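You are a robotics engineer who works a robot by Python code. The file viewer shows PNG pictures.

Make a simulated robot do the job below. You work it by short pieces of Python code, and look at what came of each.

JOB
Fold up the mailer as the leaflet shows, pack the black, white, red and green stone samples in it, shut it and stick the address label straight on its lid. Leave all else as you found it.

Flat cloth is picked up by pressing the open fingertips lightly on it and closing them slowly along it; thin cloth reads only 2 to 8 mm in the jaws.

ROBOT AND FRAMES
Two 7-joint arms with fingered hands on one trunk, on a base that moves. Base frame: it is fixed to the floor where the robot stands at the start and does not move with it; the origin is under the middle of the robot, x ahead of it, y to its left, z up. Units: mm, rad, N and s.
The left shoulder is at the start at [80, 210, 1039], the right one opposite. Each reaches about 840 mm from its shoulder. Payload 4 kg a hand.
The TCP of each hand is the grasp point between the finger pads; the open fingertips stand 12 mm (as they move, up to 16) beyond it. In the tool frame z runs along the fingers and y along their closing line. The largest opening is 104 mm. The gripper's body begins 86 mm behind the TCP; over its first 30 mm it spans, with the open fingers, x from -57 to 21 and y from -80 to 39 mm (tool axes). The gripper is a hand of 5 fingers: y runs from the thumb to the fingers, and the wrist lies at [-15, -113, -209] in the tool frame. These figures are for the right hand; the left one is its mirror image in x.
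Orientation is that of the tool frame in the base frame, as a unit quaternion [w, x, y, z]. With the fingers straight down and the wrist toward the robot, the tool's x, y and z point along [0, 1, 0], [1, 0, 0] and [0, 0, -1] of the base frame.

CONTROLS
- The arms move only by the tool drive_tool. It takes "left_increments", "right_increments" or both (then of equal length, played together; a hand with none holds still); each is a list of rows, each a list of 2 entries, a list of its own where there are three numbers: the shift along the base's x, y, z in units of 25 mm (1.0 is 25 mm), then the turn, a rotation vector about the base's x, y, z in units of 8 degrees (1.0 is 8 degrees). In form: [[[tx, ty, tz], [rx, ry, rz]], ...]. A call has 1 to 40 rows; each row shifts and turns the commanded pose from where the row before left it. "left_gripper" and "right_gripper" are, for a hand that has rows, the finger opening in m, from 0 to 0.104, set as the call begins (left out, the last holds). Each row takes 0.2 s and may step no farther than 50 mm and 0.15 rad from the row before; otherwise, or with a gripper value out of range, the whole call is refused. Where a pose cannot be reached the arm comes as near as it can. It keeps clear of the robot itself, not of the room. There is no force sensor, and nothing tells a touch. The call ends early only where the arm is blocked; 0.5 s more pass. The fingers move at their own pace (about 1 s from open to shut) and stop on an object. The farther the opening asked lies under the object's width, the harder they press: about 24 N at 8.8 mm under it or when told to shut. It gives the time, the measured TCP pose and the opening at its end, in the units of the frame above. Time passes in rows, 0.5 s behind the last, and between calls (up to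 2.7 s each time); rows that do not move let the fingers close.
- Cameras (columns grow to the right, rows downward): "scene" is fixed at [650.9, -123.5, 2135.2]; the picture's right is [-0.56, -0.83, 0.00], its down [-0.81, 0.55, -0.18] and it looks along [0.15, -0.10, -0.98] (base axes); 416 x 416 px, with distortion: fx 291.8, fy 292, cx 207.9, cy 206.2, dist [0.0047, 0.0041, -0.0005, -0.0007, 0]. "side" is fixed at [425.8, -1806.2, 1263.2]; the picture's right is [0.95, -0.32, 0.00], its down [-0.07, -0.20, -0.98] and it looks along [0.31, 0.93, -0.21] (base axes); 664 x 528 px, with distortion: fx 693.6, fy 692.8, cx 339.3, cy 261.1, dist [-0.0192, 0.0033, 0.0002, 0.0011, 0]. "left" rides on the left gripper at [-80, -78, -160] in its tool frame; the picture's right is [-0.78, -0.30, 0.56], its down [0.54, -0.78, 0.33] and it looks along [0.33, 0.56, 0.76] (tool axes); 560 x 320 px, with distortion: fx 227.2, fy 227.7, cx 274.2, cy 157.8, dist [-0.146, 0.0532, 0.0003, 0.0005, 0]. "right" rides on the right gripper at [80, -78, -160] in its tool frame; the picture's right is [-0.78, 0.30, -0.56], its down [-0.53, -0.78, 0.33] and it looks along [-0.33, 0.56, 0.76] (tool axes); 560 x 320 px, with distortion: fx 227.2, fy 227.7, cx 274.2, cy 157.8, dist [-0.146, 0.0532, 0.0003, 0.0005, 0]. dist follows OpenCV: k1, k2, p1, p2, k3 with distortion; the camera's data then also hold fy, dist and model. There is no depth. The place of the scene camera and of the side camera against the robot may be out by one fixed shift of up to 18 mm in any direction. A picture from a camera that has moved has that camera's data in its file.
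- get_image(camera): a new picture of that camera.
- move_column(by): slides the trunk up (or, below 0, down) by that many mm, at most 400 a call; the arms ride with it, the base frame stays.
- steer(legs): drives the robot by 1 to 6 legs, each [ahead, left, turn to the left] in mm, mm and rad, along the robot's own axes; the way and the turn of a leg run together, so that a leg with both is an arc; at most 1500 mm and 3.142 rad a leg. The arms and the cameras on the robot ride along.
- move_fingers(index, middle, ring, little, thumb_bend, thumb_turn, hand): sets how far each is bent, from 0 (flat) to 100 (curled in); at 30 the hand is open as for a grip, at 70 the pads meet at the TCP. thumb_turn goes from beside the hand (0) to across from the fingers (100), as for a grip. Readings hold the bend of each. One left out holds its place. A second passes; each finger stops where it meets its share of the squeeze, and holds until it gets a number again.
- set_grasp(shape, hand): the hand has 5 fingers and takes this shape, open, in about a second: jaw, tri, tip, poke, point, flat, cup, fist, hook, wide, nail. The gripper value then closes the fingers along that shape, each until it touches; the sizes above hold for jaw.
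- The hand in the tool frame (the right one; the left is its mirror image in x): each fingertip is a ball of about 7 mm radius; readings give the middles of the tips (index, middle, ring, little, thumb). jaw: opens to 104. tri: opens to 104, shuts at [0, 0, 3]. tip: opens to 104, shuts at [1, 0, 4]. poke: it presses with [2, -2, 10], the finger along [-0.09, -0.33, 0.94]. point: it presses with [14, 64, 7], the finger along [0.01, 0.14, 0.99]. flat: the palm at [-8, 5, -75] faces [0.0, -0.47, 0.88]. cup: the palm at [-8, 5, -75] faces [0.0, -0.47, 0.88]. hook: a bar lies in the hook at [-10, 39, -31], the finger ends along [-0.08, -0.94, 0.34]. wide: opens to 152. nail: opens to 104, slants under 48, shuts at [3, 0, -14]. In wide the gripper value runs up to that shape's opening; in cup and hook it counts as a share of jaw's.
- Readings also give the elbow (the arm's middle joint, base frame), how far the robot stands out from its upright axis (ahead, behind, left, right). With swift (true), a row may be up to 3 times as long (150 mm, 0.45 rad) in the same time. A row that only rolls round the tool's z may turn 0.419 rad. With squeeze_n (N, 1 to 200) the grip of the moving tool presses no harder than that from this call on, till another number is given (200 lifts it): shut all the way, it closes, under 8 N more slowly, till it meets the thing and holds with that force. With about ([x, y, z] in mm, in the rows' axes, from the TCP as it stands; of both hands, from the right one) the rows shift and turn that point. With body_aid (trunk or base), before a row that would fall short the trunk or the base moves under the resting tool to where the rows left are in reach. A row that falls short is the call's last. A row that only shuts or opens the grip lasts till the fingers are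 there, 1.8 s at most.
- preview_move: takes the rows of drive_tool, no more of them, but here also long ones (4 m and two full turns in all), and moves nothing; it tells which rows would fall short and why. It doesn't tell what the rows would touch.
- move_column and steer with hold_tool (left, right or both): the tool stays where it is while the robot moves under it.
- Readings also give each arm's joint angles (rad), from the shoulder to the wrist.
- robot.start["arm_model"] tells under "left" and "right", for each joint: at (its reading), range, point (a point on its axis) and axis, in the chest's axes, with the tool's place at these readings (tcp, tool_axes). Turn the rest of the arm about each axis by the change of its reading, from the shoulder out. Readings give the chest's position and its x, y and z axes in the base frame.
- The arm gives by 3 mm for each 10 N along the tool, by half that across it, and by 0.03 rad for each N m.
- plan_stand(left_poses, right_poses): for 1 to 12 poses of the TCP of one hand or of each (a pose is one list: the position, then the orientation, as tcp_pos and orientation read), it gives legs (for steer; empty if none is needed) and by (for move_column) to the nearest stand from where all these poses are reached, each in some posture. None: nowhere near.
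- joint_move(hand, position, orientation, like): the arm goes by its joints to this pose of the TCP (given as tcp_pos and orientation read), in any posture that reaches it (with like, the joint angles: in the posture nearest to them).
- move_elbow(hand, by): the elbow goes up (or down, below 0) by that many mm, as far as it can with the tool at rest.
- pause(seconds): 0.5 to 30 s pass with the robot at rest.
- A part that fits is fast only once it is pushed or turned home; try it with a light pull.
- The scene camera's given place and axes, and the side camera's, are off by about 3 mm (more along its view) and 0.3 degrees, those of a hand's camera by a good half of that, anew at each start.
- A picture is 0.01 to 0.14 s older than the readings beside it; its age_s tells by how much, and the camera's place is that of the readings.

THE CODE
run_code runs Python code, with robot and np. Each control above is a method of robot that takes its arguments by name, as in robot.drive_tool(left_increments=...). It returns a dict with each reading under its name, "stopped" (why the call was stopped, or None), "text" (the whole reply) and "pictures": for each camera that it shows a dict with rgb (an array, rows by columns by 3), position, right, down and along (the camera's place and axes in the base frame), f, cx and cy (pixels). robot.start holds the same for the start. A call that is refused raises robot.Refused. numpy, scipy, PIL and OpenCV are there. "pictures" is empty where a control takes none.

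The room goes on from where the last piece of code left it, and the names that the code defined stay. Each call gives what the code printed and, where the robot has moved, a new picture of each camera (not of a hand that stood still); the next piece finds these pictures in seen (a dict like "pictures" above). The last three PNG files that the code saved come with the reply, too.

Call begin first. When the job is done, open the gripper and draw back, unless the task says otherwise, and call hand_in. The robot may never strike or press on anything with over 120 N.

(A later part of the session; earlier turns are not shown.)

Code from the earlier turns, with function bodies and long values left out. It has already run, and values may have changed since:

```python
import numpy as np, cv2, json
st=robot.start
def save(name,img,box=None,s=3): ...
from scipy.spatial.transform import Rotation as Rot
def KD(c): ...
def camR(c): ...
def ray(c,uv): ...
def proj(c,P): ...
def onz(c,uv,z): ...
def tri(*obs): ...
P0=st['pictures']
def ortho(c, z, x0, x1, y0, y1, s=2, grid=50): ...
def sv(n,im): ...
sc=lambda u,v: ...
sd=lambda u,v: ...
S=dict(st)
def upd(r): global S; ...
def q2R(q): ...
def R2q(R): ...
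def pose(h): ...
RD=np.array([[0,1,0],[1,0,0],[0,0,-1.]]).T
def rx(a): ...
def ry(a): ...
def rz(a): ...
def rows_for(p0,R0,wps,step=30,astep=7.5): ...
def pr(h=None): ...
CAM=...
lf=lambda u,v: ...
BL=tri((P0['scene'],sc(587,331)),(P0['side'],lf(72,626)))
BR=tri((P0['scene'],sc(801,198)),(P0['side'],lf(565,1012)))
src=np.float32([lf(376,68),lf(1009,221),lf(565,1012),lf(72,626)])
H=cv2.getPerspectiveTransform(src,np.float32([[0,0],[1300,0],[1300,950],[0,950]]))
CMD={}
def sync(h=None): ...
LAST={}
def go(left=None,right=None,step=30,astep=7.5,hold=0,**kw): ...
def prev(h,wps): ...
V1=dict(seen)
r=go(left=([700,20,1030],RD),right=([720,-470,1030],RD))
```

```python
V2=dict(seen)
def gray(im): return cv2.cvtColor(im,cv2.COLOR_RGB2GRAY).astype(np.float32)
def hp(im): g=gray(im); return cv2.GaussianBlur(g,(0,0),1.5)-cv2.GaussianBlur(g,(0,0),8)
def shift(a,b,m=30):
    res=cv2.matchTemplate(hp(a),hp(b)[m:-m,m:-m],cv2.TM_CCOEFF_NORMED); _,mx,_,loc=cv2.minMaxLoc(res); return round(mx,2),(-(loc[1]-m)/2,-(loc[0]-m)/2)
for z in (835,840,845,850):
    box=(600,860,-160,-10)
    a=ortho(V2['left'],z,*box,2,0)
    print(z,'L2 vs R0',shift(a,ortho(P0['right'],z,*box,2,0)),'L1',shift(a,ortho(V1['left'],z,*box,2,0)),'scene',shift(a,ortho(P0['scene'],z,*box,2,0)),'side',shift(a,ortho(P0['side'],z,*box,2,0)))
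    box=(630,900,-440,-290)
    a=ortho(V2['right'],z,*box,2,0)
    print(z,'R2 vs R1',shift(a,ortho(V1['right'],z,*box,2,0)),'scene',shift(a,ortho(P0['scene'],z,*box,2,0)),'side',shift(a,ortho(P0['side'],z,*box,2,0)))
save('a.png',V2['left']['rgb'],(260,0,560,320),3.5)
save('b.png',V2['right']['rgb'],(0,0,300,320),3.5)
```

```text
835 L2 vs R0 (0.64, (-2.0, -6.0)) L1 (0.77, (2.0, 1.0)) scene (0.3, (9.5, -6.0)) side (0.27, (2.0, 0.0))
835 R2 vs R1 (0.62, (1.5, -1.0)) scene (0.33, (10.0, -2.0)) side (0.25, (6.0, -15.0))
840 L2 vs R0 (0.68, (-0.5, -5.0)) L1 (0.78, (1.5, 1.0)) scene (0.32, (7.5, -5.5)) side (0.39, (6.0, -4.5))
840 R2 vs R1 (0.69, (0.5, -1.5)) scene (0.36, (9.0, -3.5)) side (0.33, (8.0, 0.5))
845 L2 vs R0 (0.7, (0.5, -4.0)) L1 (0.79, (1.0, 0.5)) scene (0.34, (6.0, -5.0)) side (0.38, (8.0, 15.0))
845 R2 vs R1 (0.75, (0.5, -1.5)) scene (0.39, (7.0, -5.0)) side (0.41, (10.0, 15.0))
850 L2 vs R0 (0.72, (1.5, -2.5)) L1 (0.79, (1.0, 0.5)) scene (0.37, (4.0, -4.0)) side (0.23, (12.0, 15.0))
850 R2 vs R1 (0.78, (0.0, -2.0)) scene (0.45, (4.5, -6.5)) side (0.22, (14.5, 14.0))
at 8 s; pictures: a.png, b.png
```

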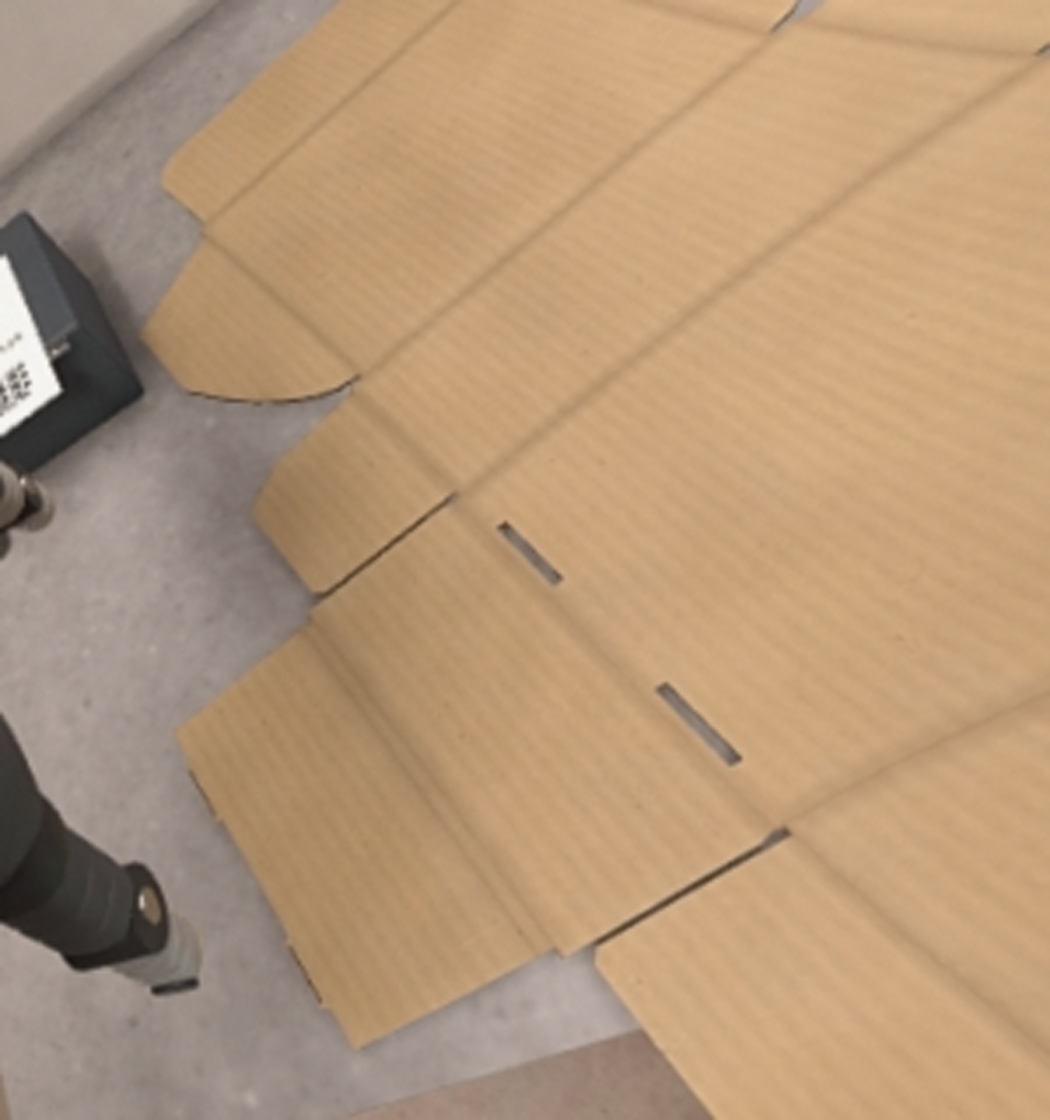

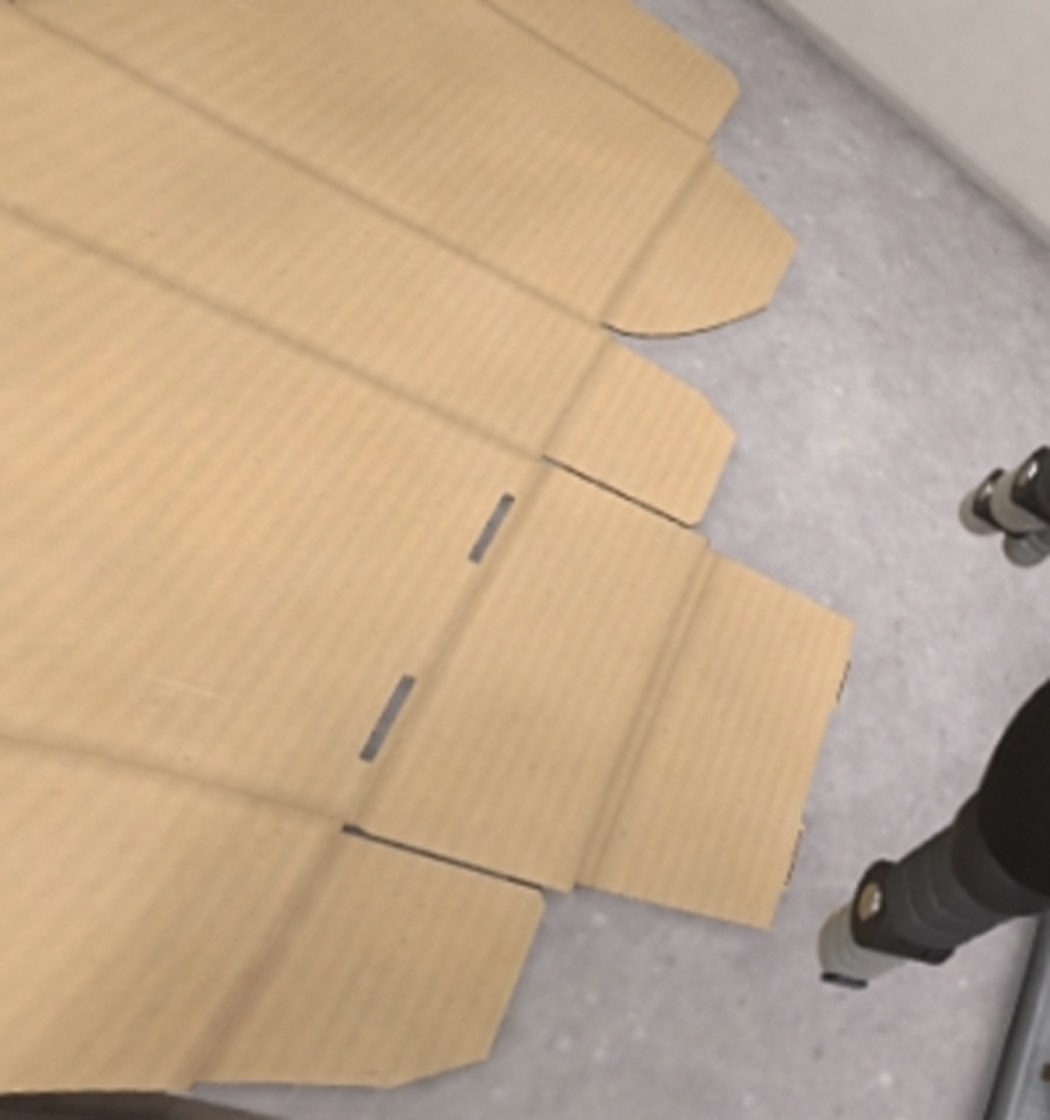

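```python
for z in (848,852,856,860):
    box=(600,860,-160,-10)
    a=ortho(V2['left'],z,*box,2,0)
    print(z,'L2 vs R0',shift(a,ortho(P0['right'],z,*box,2,0)),'L1',shift(a,ortho(V1['left'],z,*box,2,0)),'L0',shift(a,ortho(P0['left'],z,*box,2,0)),'R1',shift(a,ortho(V1['right'],z,*box,2,0)))
    box=(630,900,-440,-290)
    a=ortho(V2['right'],z,*box,2,0)
    print(z,'R2 vs R1',shift(a,ortho(V1['right'],z,*box,2,0)),'R0',shift(a,ortho(P0['right'],z,*box,2,0)))
    box=(750,1000,-350,-200)
    print(z,'L2 vs R2',shift(ortho(V2['left'],z,*box,2,0),ortho(V2['right'],z,*box,2,0)))
sv('a.png',ortho(V2['left'],853,520,1120,-240,150,2))
sv('b.png',ortho(V2['right'],853,520,1120,-560,-170,2))
```

```text
848 L2 vs R0 (0.71, (1.0, -3.0)) L1 (0.8, (1.0, 0.5)) L0 (0.47, (0.0, 3.0)) R1 (0.22, (0.5, -4.5))
848 R2 vs R1 (0.77, (0.0, -2.0)) R0 (0.42, (0.5, 0.0))
848 L2 vs R2 (0.17, (-1.5, -4.5))
852 L2 vs R0 (0.72, (2.0, -2.0)) L1 (0.79, (0.5, 0.5)) L0 (0.45, (1.5, 0.5)) R1 (0.22, (0.0, -2.0))
852 R2 vs R1 (0.79, (0.0, -2.0)) R0 (0.41, (1.5, -2.0))
852 L2 vs R2 (0.17, (-1.5, -0.5))
856 L2 vs R0 (0.74, (3.0, -1.0)) L1 (0.78, (0.5, 0.5)) L0 (0.42, (3.0, -1.5)) R1 (0.22, (-0.5, 0.5))
856 R2 vs R1 (0.75, (-0.5, -2.0)) R0 (0.41, (3.0, -4.5))
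856 L2 vs R2 (0.18, (1.0, -12.0))
860 L2 vs R0 (0.76, (4.0, 0.0)) L1 (0.77, (0.0, 0.0)) L0 (0.41, (4.0, -4.0)) R1 (0.22, (-1.0, 3.0))
860 R2 vs R1 (0.69, (-1.0, -2.5)) R0 (0.39, (4.0, -6.5))
860 L2 vs R2 (0.18, (0.5, -8.0))
at 8 s; pictures: a.png, b.png
```

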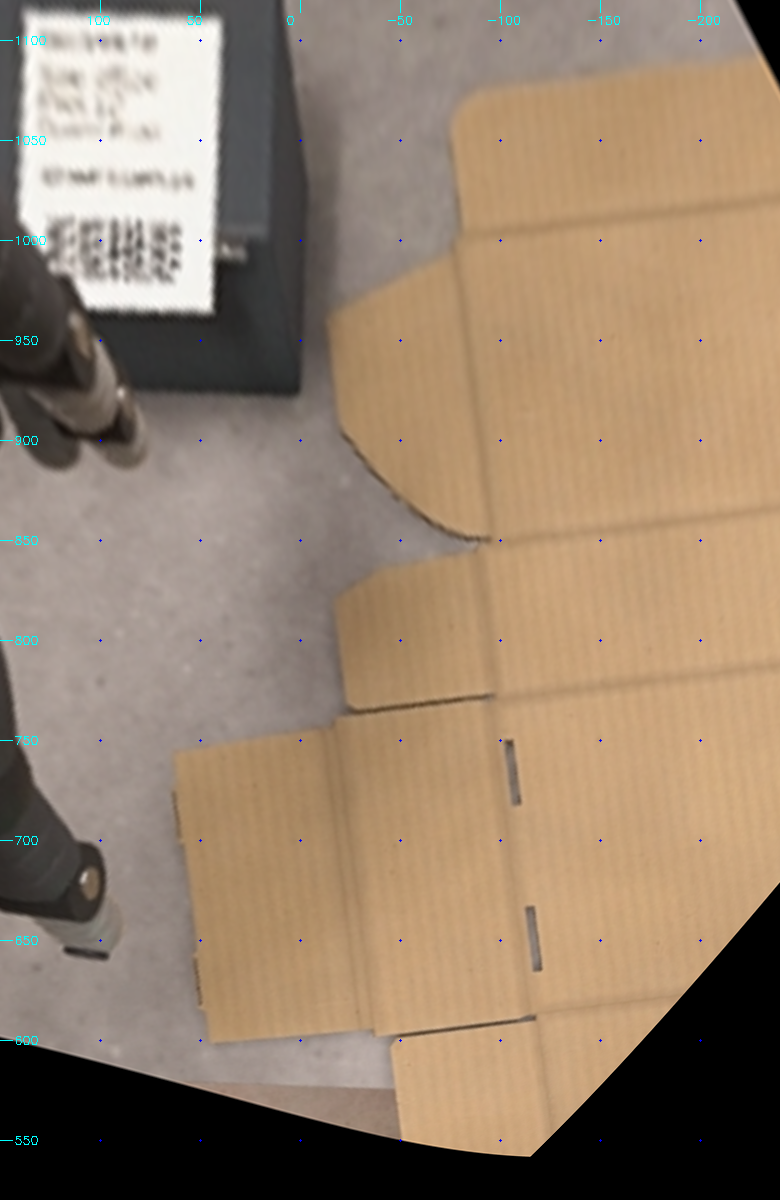

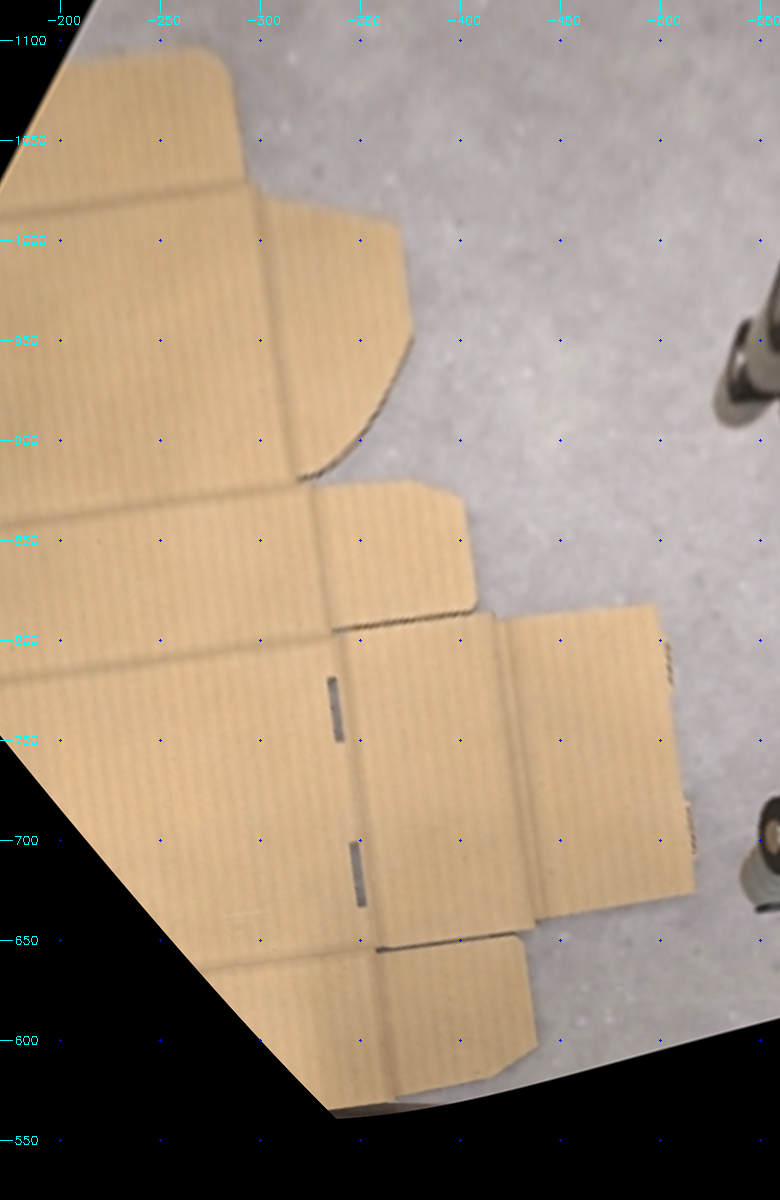

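```python
r=go(right=([700,-480,1080],RD))
try:
    r=upd(robot.joint_move(hand='right',position=[690,-480,1080],orientation=R2q(RD),like=list(S['left_joint angles'])))
except robot.Refused as e: print(e)
sync(); pr()
FT={}
for b in (0,15,30,45,60,70,85,100):
    r=upd(robot.move_fingers(index=b,middle=b,ring=b,little=b,thumb_bend=0,thumb_turn=0,hand='right'))
    FT[b]=np.array(r['right_fingertips']); print(b,r['right_bend'],r['right_fingertips'])
upd(robot.move_fingers(index=0,middle=0,ring=0,little=0,hand='right'))
TH={}
for t in (0,50,100):
    for b in (0,30,70,100):
        r=upd(robot.move_fingers(thumb_bend=b,thumb_turn=t,hand='right')); TH[(t,b)]=r['right_fingertips'][4]; print(t,b,r['right_bend'][4:],r['right_fingertips'][4])
for sh in ('tri','tip','poke','point','flat','cup','fist','hook','wide','nail','jaw'):
    r=upd(robot.set_grasp(shape=sh,hand='right')); print(sh,r['right_bend'],r['right_fingertips'],r['right_tcp_pos'])
```

```text
right err [-0.7 -0.1  3.3] 0.1
left tcp [ 698.6   19.1 1030.5] z [0.0, 0.0, -1.0] y [1.0, -0.0, 0.0] w 103.9 elb [377.5, 209.2, 1108.1] q [0.85, 1.34, -1.12, 1.6, 0.95, -1.48, 0.57]
right tcp [ 690.6 -478.3 1079.4] z [0.0, 0.0, -1.0] y [1.0, -0.0, 0.0] w 103.6 elb [389.7, -665.2, 1122.4] q [0.82, 1.4, -0.99, 1.59, 0.99, -1.61, 0.55]
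t 13.1
0 [18.0, 8.0, 1.0, 14.0, 15.0, 68.0] [[10.4, 75.7, -4.9], [-11.2, 96.3, -12.2], [-32.3, 97.1, -23.6], [-49.5, 67.8, -27.3], [43.8, -74.2, -12.1]]
15 [16.0, 15.0, 15.0, 15.0, 2.0, 36.0] [[7.2, 75.3, -6.4], [-9.0, 85.5, -3.0], [-29.7, 80.5, -9.0], [-47.6, 67.0, -27.2], [86.6, -68.4, -45.3]]
30 [30.0, 30.0, 30.0, 30.0, 4.0, 3.0] [[5.9, 58.8, 3.1], [-10.6, 58.9, 3.8], [-27.9, 60.1, -0.6], [-44.0, 57.3, -19.4], [106.6, -47.9, -87.5]]
45 [44.0, 45.0, 45.0, 44.0, 0.0, 6.0] [[6.8, 41.1, 3.9], [-10.8, 39.9, 4.1], [-28.7, 40.3, 0.0], [-42.7, 41.7, -13.1], [106.4, -45.5, -90.7]]
60 [60.0, 60.0, 60.0, 45.0, 0.0, 6.0] [[5.7, 20.0, 4.7], [-10.6, 20.5, 3.8], [-26.9, 20.8, -0.2], [-43.3, 40.1, -12.3], [106.4, -45.5, -90.7]]
70 [69.0, 70.0, 70.0, 58.0, 0.0, 6.0] [[6.1, 8.6, 4.7], [-10.8, 7.8, 3.9], [-27.0, 7.9, 0.3], [-40.1, 21.1, -9.0], [106.4, -45.5, -90.7]]
85 [77.0, 80.0, 80.0, 67.0, 0.0, 6.0] [[5.2, -7.9, -6.4], [-10.5, -12.5, -15.3], [-24.5, -13.9, -19.3], [-40.6, 9.2, -9.8], [106.4, -45.5, -90.7]]
100 [84.0, 91.0, 91.0, 73.0, 0.0, 6.0] [[3.7, -17.5, -23.3], [-9.3, -19.0, -41.4], [-23.0, -23.1, -45.7], [-37.0, -1.1, -12.2], [106.4, -45.5, -90.7]]
0 0 [0.0, 6.0] [106.4, -45.5, -90.7]
0 30 [35.0, 4.0] [108.3, -27.8, -80.2]
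0 70 [33.0, 14.0] [93.3, 13.2, -60.6]
0 100 [94.0, 26.0] [60.1, 40.1, -50.9]
50 0 [20.0, 39.0] [73.6, -61.8, -26.6]
50 30 [31.0, 52.0] [71.0, -55.8, -20.4]
50 70 [7.0, 46.0] [63.8, -17.4, -11.3]
50 100 [88.0, 29.0] [43.6, 25.2, -22.4]
100 0 [17.0, 40.0] [73.1, -62.9, -25.8]
100 30 [31.0, 82.0] [24.1, -60.8, 0.5]
100 70 [32.0, 100.0] [-2.0, -17.0, 6.4]
100 100 [34.0, 92.0] [3.7, 11.3, -1.9]
tri [29.0, 30.0, 93.0, 92.0, 33.0, 97.0] [[9.3, 59.5, 2.8], [-8.8, 60.2, 4.5], [-25.0, -6.1, -51.5], [-38.5, -9.1, -55.4], [0.4, -55.5, 3.5]] [690.5, -478.3, 1079.6]
tip [30.0, 90.0, 95.0, 96.0, 34.0, 97.0] [[0.1, 58.4, 1.4], [-8.8, -3.8, -43.0], [-25.5, -6.6, -55.1], [-36.6, -7.9, -60.4], [0.8, -59.7, 0.8]] [690.6, -478.3, 1079.6]
poke [68.0, 90.0, 92.0, 92.0, 100.0, 94.0] [[1.9, 5.9, 4.2], [-9.2, -3.4, -42.2], [-25.5, -7.1, -51.3], [-38.6, -9.0, -56.3], [10.6, -0.1, -38.3]] [690.5, -478.3, 1079.7]
point [27.0, 96.0, 97.0, 96.0, 100.0, 58.0] [[13.9, 64.0, -1.4], [-9.7, -7.8, -51.6], [-25.0, -10.3, -58.9], [-37.0, -11.5, -60.9], [18.5, 33.3, -26.9]] [690.5, -478.3, 1079.6]
flat [3.0, 7.0, 4.0, 15.0, 33.0, 5.0] [[10.9, 93.1, -20.6], [-11.7, 96.8, -10.8], [-31.5, 92.9, -18.9], [-52.8, 66.5, -27.8], [42.0, 55.8, -46.3]] [690.7, -478.3, 1079.5]
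cup [0.0, 0.0, 0.0, 0.0, 71.0, 14.0] [[18.9, 95.7, -25.4], [-8.5, 109.2, -23.6], [-37.7, 98.9, -24.8], [-63.7, 75.5, -38.8], [51.9, 43.1, -35.9]] [690.6, -478.3, 1079.6]
fist [97.0, 97.0, 98.0, 96.0, 0.0, 35.0] [[6.6, -3.2, -52.9], [-9.8, -6.9, -52.4], [-25.0, -8.3, -59.7], [-36.5, -8.9, -60.3], [30.7, 31.1, -20.6]] [690.5, -478.3, 1079.7]
hook [55.0, 52.0, 54.0, 62.0, 74.0, 16.0] [[7.4, 35.9, -14.2], [-10.7, 38.4, -10.8], [-27.8, 33.8, -14.1], [-47.9, 25.2, -27.7], [49.0, 50.0, -43.4]] [690.6, -478.3, 1079.6]
wide [17.0, 19.0, 17.0, 3.0, 0.0, 79.0] [[4.9, 79.0, -13.2], [-11.3, 78.7, -10.9], [-26.1, 77.7, -14.5], [-46.2, 75.3, -35.9], [6.5, -77.9, -9.3]] [690.6, -478.3, 1079.6]
nail [31.0, 90.0, 92.0, 92.0, 21.0, 98.0] [[0.2, 57.2, 2.9], [-9.3, -2.0, -43.6], [-25.7, -7.5, -50.0], [-36.4, -9.0, -55.5], [1.0, -59.2, 0.6]] [690.5, -478.3, 1079.6]
jaw [30.0, 33.0, 36.0, 40.0, 35.0, 98.0] [[6.0, 58.3, 3.2], [-10.6, 54.8, 3.8], [-27.1, 52.0, 2.7], [-43.1, 48.2, -15.3], [0.0, -59.0, 0.6]] [690.7, -478.3, 1079.5]
at 52 s; pictures: scene, right, side
```

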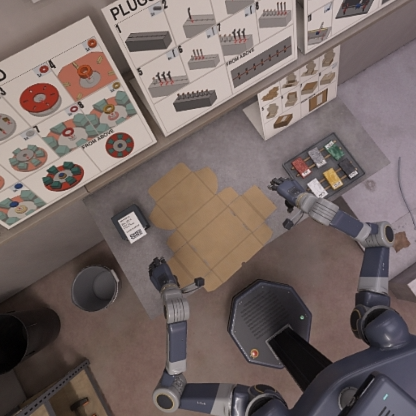

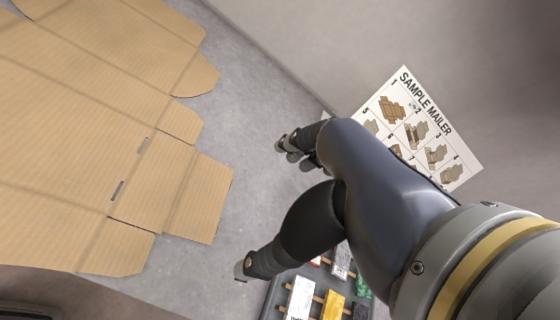

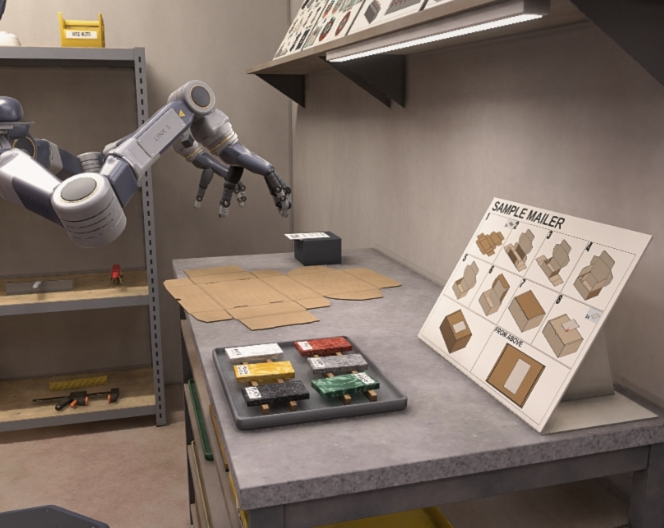

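```python
def shape(h,sh,t=2.0):
    upd(robot.set_grasp(shape=sh,hand=h)); r=upd(robot.pause(seconds=t)); return np.array(r[h+'_fingertips'])
def img(c):
    r=upd(robot.get_image(camera=c)); LAST.update(r['pictures']); return r['pictures'][c]
def tips(h):
    p,R=pose(h); return p+np.array(S[h+'_fingertips'])@R.T
Rv=rz(-15)@RD
r=go(right=([680,-880,1060],Rv))
pr('right')
V3=dict(LAST)
SH={};SHI={}
tiles=[]
for sh in ('jaw','tri','tip','poke','point','flat','hook','nail'):
    SH[sh]=shape('right',sh); c=img('side'); SHI[sh]=(c,pose('right'),tips('right'))
    print(sh,S['right_bend'],SH[sh].tolist())
    uv=proj(c,pose('right')[0])[0].astype(int)
    t=cv2.resize(c['rgb'][uv[1]-190:uv[1]+30,uv[0]-120:uv[0]+100],None,fx=2,fy=2,interpolation=cv2.INTER_CUBIC)
    for q in proj(c,tips('right')): cv2.circle(t,(int((q[0]-uv[0]+120.5)*2),int((q[1]-uv[1]+190.5)*2)),2,(255,0,0),-1)
    cv2.putText(t,sh,(5,430),0,0.8,(255,255,0),2); tiles.append(t)
sv('a.png',np.vstack([np.hstack(tiles[:4]),np.hstack(tiles[4:])]))
```

```text
right err [-0.5 -3.1 -0.8] 0.4
right tcp [ 679.5 -883.1 1059.2] z [-0.0, 0.0, -1.0] y [0.97, -0.25, -0.0] w 97.2 elb [333.8, -706.4, 1161.5] q [1.06, 1.53, -0.79, 0.55, 1.1, -1.31, -0.39]
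t 57.8
jaw [30.0, 30.0, 30.0, 30.0, 35.0, 97.0] [[5.8, 58.6, 3.3], [-10.9, 58.9, 3.7], [-27.2, 59.6, 0.1], [-44.0, 57.2, -18.4], [0.0, -59.0, 0.6]]
tri [30.0, 30.0, 95.0, 96.0, 35.0, 97.0] [[9.2, 59.0, 3.2], [-9.5, 59.7, 4.0], [-24.5, -8.0, -55.6], [-37.1, -8.7, -62.3], [0.2, -59.3, 0.6]]
tip [31.0, 93.0, 95.0, 96.0, 35.0, 97.0] [[-0.4, 58.6, 2.5], [-8.8, -3.5, -47.3], [-24.5, -8.0, -55.6], [-37.1, -8.7, -62.3], [-0.1, -59.5, 0.6]]
poke [71.0, 93.0, 95.0, 96.0, 100.0, 100.0] [[1.7, 1.5, 1.9], [-8.8, -4.3, -46.8], [-24.7, -7.3, -54.9], [-37.8, -8.7, -62.2], [5.7, -4.0, -41.4]]
point [29.0, 100.0, 100.0, 100.0, 98.0, 87.0] [[14.0, 62.9, -0.3], [-8.1, -7.7, -58.7], [-24.6, -9.8, -63.5], [-37.0, -10.7, -66.6], [18.4, 31.4, -27.2]]
flat [0.0, 0.0, 0.0, 0.0, 70.0, 0.0] [[11.7, 95.4, -24.7], [-10.9, 105.5, -19.4], [-32.3, 97.1, -23.9], [-55.1, 75.3, -36.2], [40.4, 55.6, -46.9]]
hook [59.0, 52.0, 58.0, 67.0, 75.0, 14.0] [[7.4, 33.5, -16.0], [-9.8, 37.4, -10.1], [-28.0, 31.5, -15.4], [-47.2, 20.8, -30.1], [49.3, 48.8, -40.7]]
nail [30.0, 93.0, 95.0, 96.0, 32.0, 98.0] [[0.0, 58.9, 2.0], [-9.2, -4.2, -47.0], [-24.6, -7.2, -54.5], [-36.0, -7.9, -60.5], [-0.5, -60.6, 2.3]]
at 84 s; pictures: scene, right, side, a.png
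```

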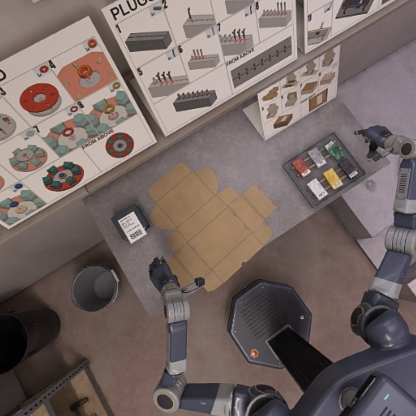

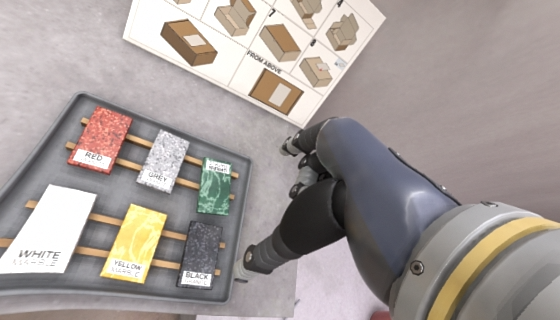

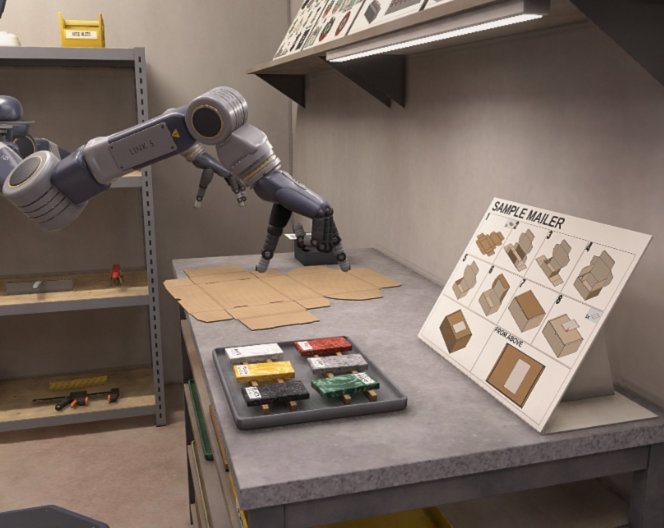

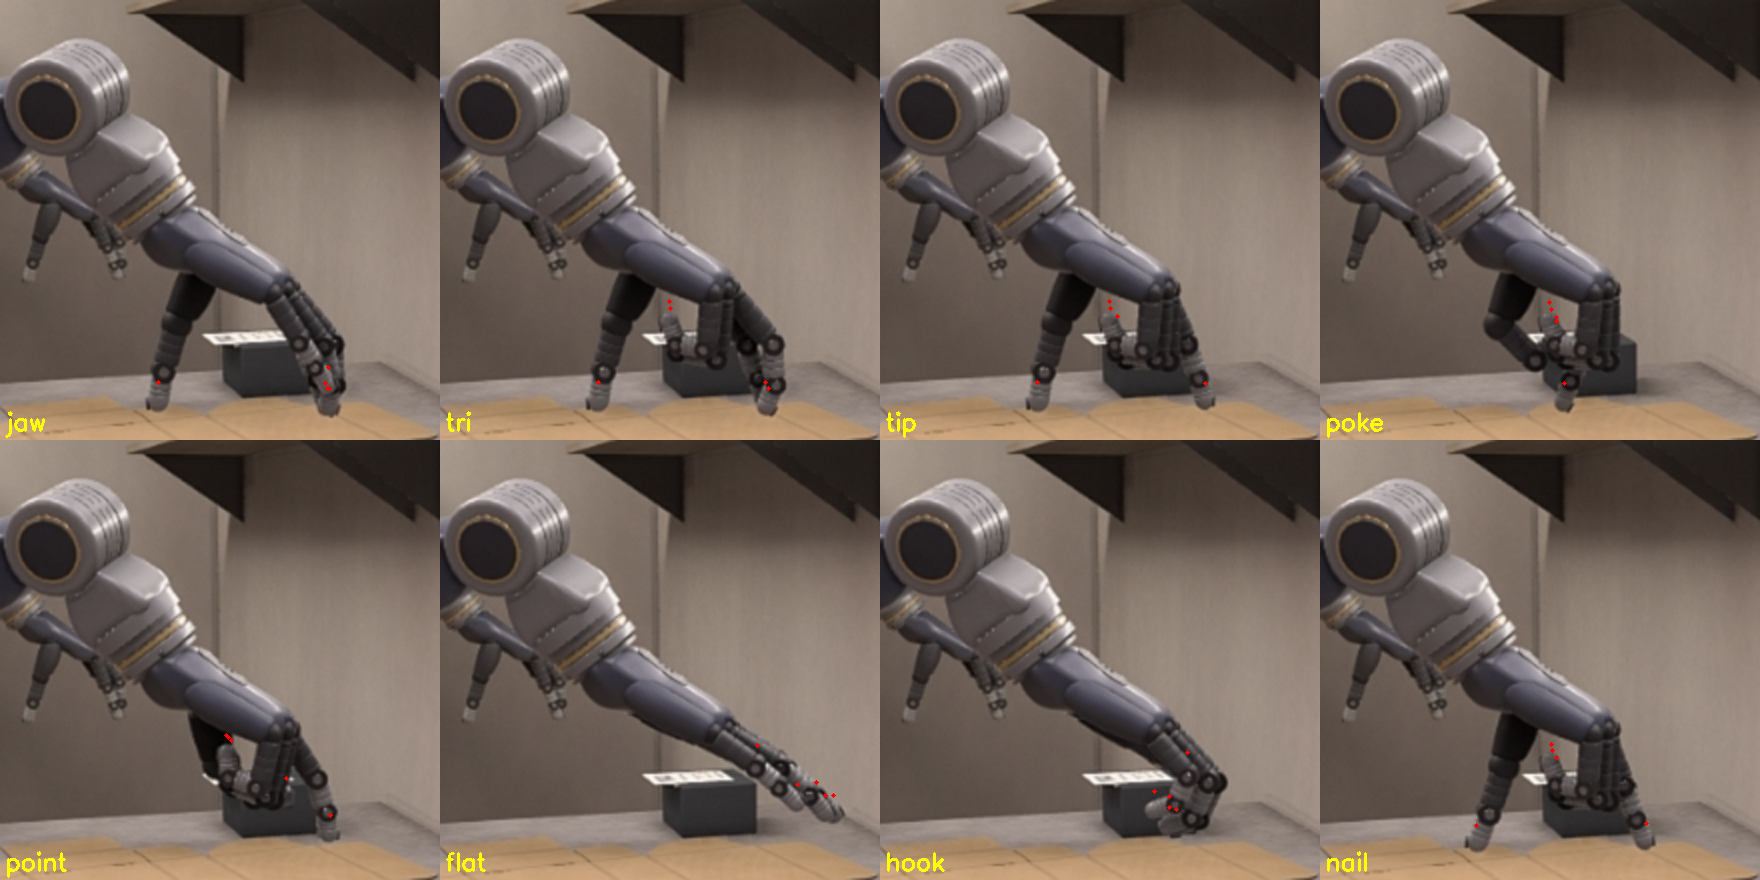

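```python
from scipy.optimize import least_squares
ZT=850.5; ZB=852.5
pts=[(674,-517.5,ZB),(818,-498.5,ZB),(598.5,44,ZB),(682.5,-349,ZB),(765.3,-338,ZB),(650.5,-117,ZB),(733.5,-106.3,ZB)]
uvs=[sd(408,480),sd(678,439),sd(134,242),sd(363,385),sd(507,368),sd(245,291),sd(378,276)]
c,ps,tp=SHI['tip']
for i,(du,dv) in ((4,(0,10)),(0,(0,9.5))):
    pts.append(tp[i]); uvs.append(proj(c,tp[i])[0]+[du,dv])
def adj(c,x):
    d=dict(c); d['position']=np.array(c['position'])+x[:3]; R=camR(c)@Rot.from_rotvec(x[3:],degrees=True).as_matrix().T
    d['right'],d['down'],d['along']=R; return d
pts2=[(674,-517.5,ZB),(818,-498.5,ZB),(598.5,44,ZB),(743.5,63,ZB),(771.5,-96,ZB),(804,-338,ZB),(611,-116,ZB),(644.5,-359,ZB),(1028,-296,ZB),(1000,-79,ZB),(961,-14,ZB)]
o2=[(670,-512),(815,-494),(597,49),(741,67),(768,-92),(801,-334),(608,-113),(642,-353),(1027,-291),(1000,-74),(959,-10)]
uv2=[proj(P0['scene'],(a,b,840))[0] for a,b in o2]
def res(x):
    sh=x[:3]
    r1=(proj(adj(P0['side'],np.r_[sh+x[3:6],x[6:9]]),pts)-np.array(uvs)).ravel()/0.4
    r2=(proj(adj(P0['scene'],np.r_[sh+x[9:12],x[12:15]]),pts2)-np.array(uv2)).ravel()/0.4
    return np.r_[r1,r2,sh/12,x[3:6]/3,x[6:9]/0.3,x[9:12]/3,x[12:15]/0.3]
o=least_squares(res,np.zeros(15)); x=o.x; print(np.round(x,2).tolist(),np.round(o.fun[:40]*0.4,1))
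ADJ={'side':np.r_[x[:3]+x[3:6],x[6:9]],'scene':np.r_[x[:3]+x[9:12],x[12:15]]}
def cam(n,src=None):
    c=(src or LAST)[n]; return adj(c,ADJ[n]) if n in ADJ else c
sv('a.png',ortho(cam('scene',V2),ZB,520,1120,-560,150,1.5))
# leaflet close-up: turn the camera toward it
shape('right','jaw',1)
r=go(right=([720,-860,1130],rz(5)@ry(-25)@RD))
pr('right'); VL=dict(LAST)
save('b.png',LAST['right']['rgb'],None,2.5)
```

```text
[1.08, -0.01, 14.12, -0.7, 0.66, 2.15, -0.16, -0.05, 0.0, 0.77, -0.67, -1.27, -0.17, -0.02, 0.06] [ 0.6 -0.3  0.4  0.4 -0.2 -0.4  0.4  0.2  0.1 -0.   0.1  0.  -0.9  0.3 -0.1 -0.4 -0.4  0.2 -0.1 -0.3 -0.1  0.   0.1  0.1 -0.2 -0.  -0.2 -0.2 -0.2 -0.  -0.4
  0.1  0.2 -0.2  0.3  0.2  0.4  0.3 -0.   0. ]
right err [-2.3 -2.6  1.4] 0.3
right tcp [ 717.7 -862.6 1131.4] z [0.42, 0.03, -0.91] y [0.9, 0.07, 0.42] w 98.4 elb [323.2, -711.4, 1146.3] q [1.11, 1.48, -0.58, 0.58, 1.43, -1.2, -0.85]
t 87.6
Traceback (most recent call last):
  File "code11", line 29, in <module>
    save('b.png',LAST['right']['rgb'],None,2.5)
                 ~~~~^^^^^^^^^
KeyError: 'right'
at 88 s; pictures: scene, right, side, a.png
```

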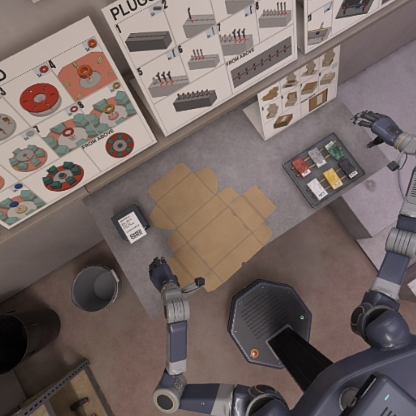

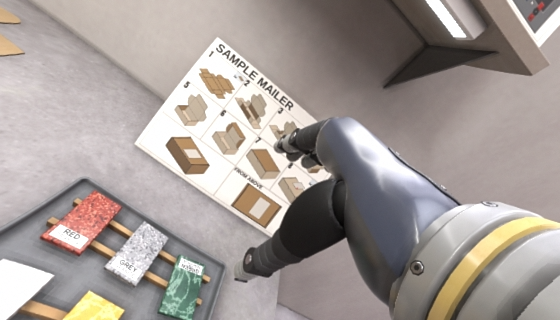

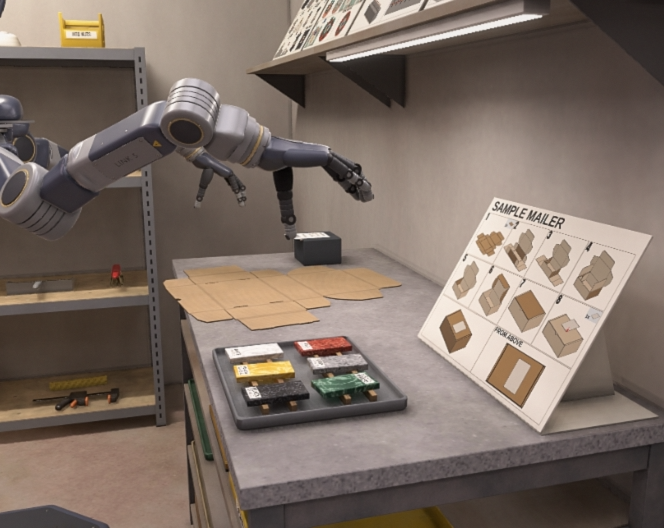

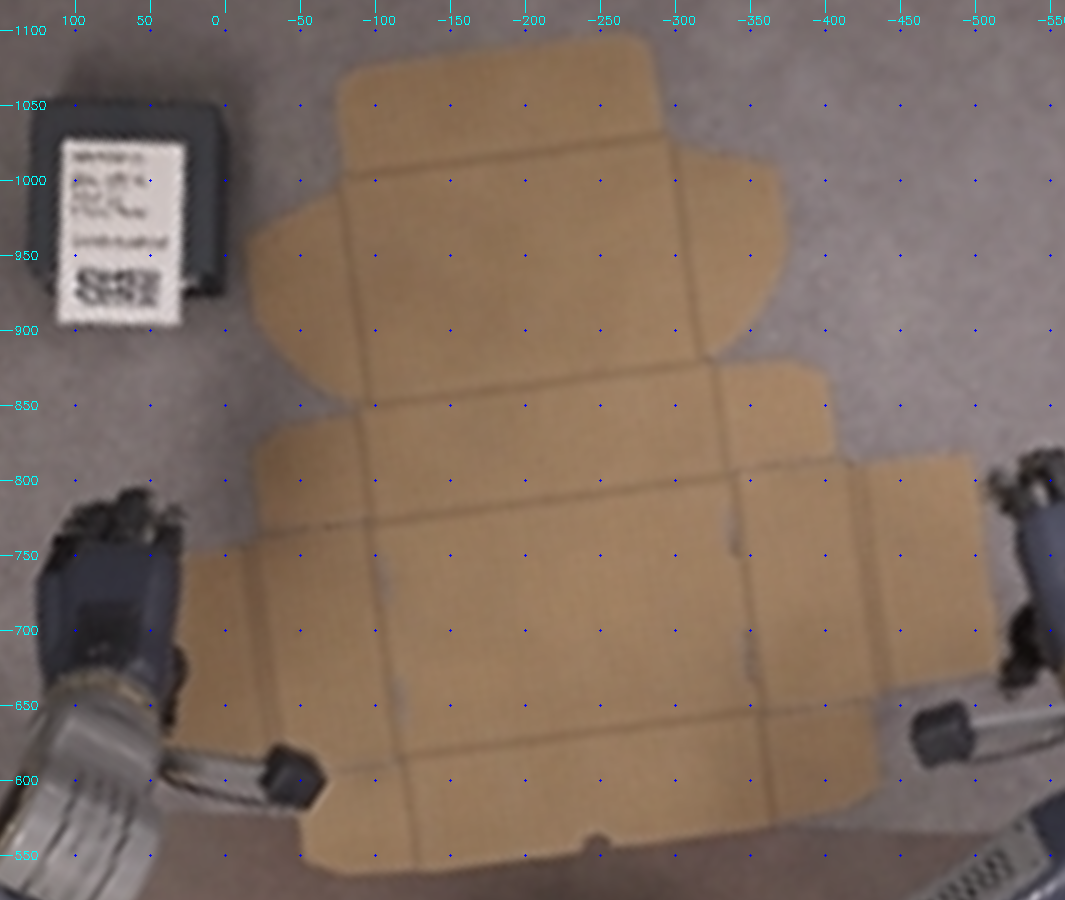

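```python
r=go(right=([760,-850,1100],rz(-28)@ry(-22)@RD))
pr('right'); c=img('right'); VL=c
s=cam('side',P0)
# leaflet plane from the corrected side camera
bl=onz(s,lf(72,626),ZT+3); br=onz(s,lf(565,1012),ZT+3)
tl,e=tri((s,lf(376,68)),(seen['right'],(218,37))); print(bl,br,tl,e)
A,B=np.meshgrid(np.linspace(0,1,1300),np.linspace(1,0,950))
Pp=bl+A[...,None]*(br-bl)+B[...,None]*(tl-bl)
uv=proj(c,Pp.reshape(-1,3)).astype(np.float32).reshape(950,1300,2)
sv('a.png',cv2.remap(c['rgb'],uv[...,0],uv[...,1],cv2.INTER_CUBIC))
```

```text
right err [-0.4 -1.9 -0.3] 0.3
right tcp [ 759.6 -851.9 1099.7] z [0.33, -0.18, -0.93] y [0.82, -0.44, 0.37] w 98.4 elb [327.3, -703.1, 1120.0] q [1.06, 1.38, -0.84, 0.93, 0.78, -0.98, 0.16]
t 89.2
[ 964.7 -658.8  853.5] [  953.3 -1078.    853.5] [1108.3 -668.1 1114.5] [1.7, 1.7]
at 89 s; pictures: scene, right, side, a.png
```

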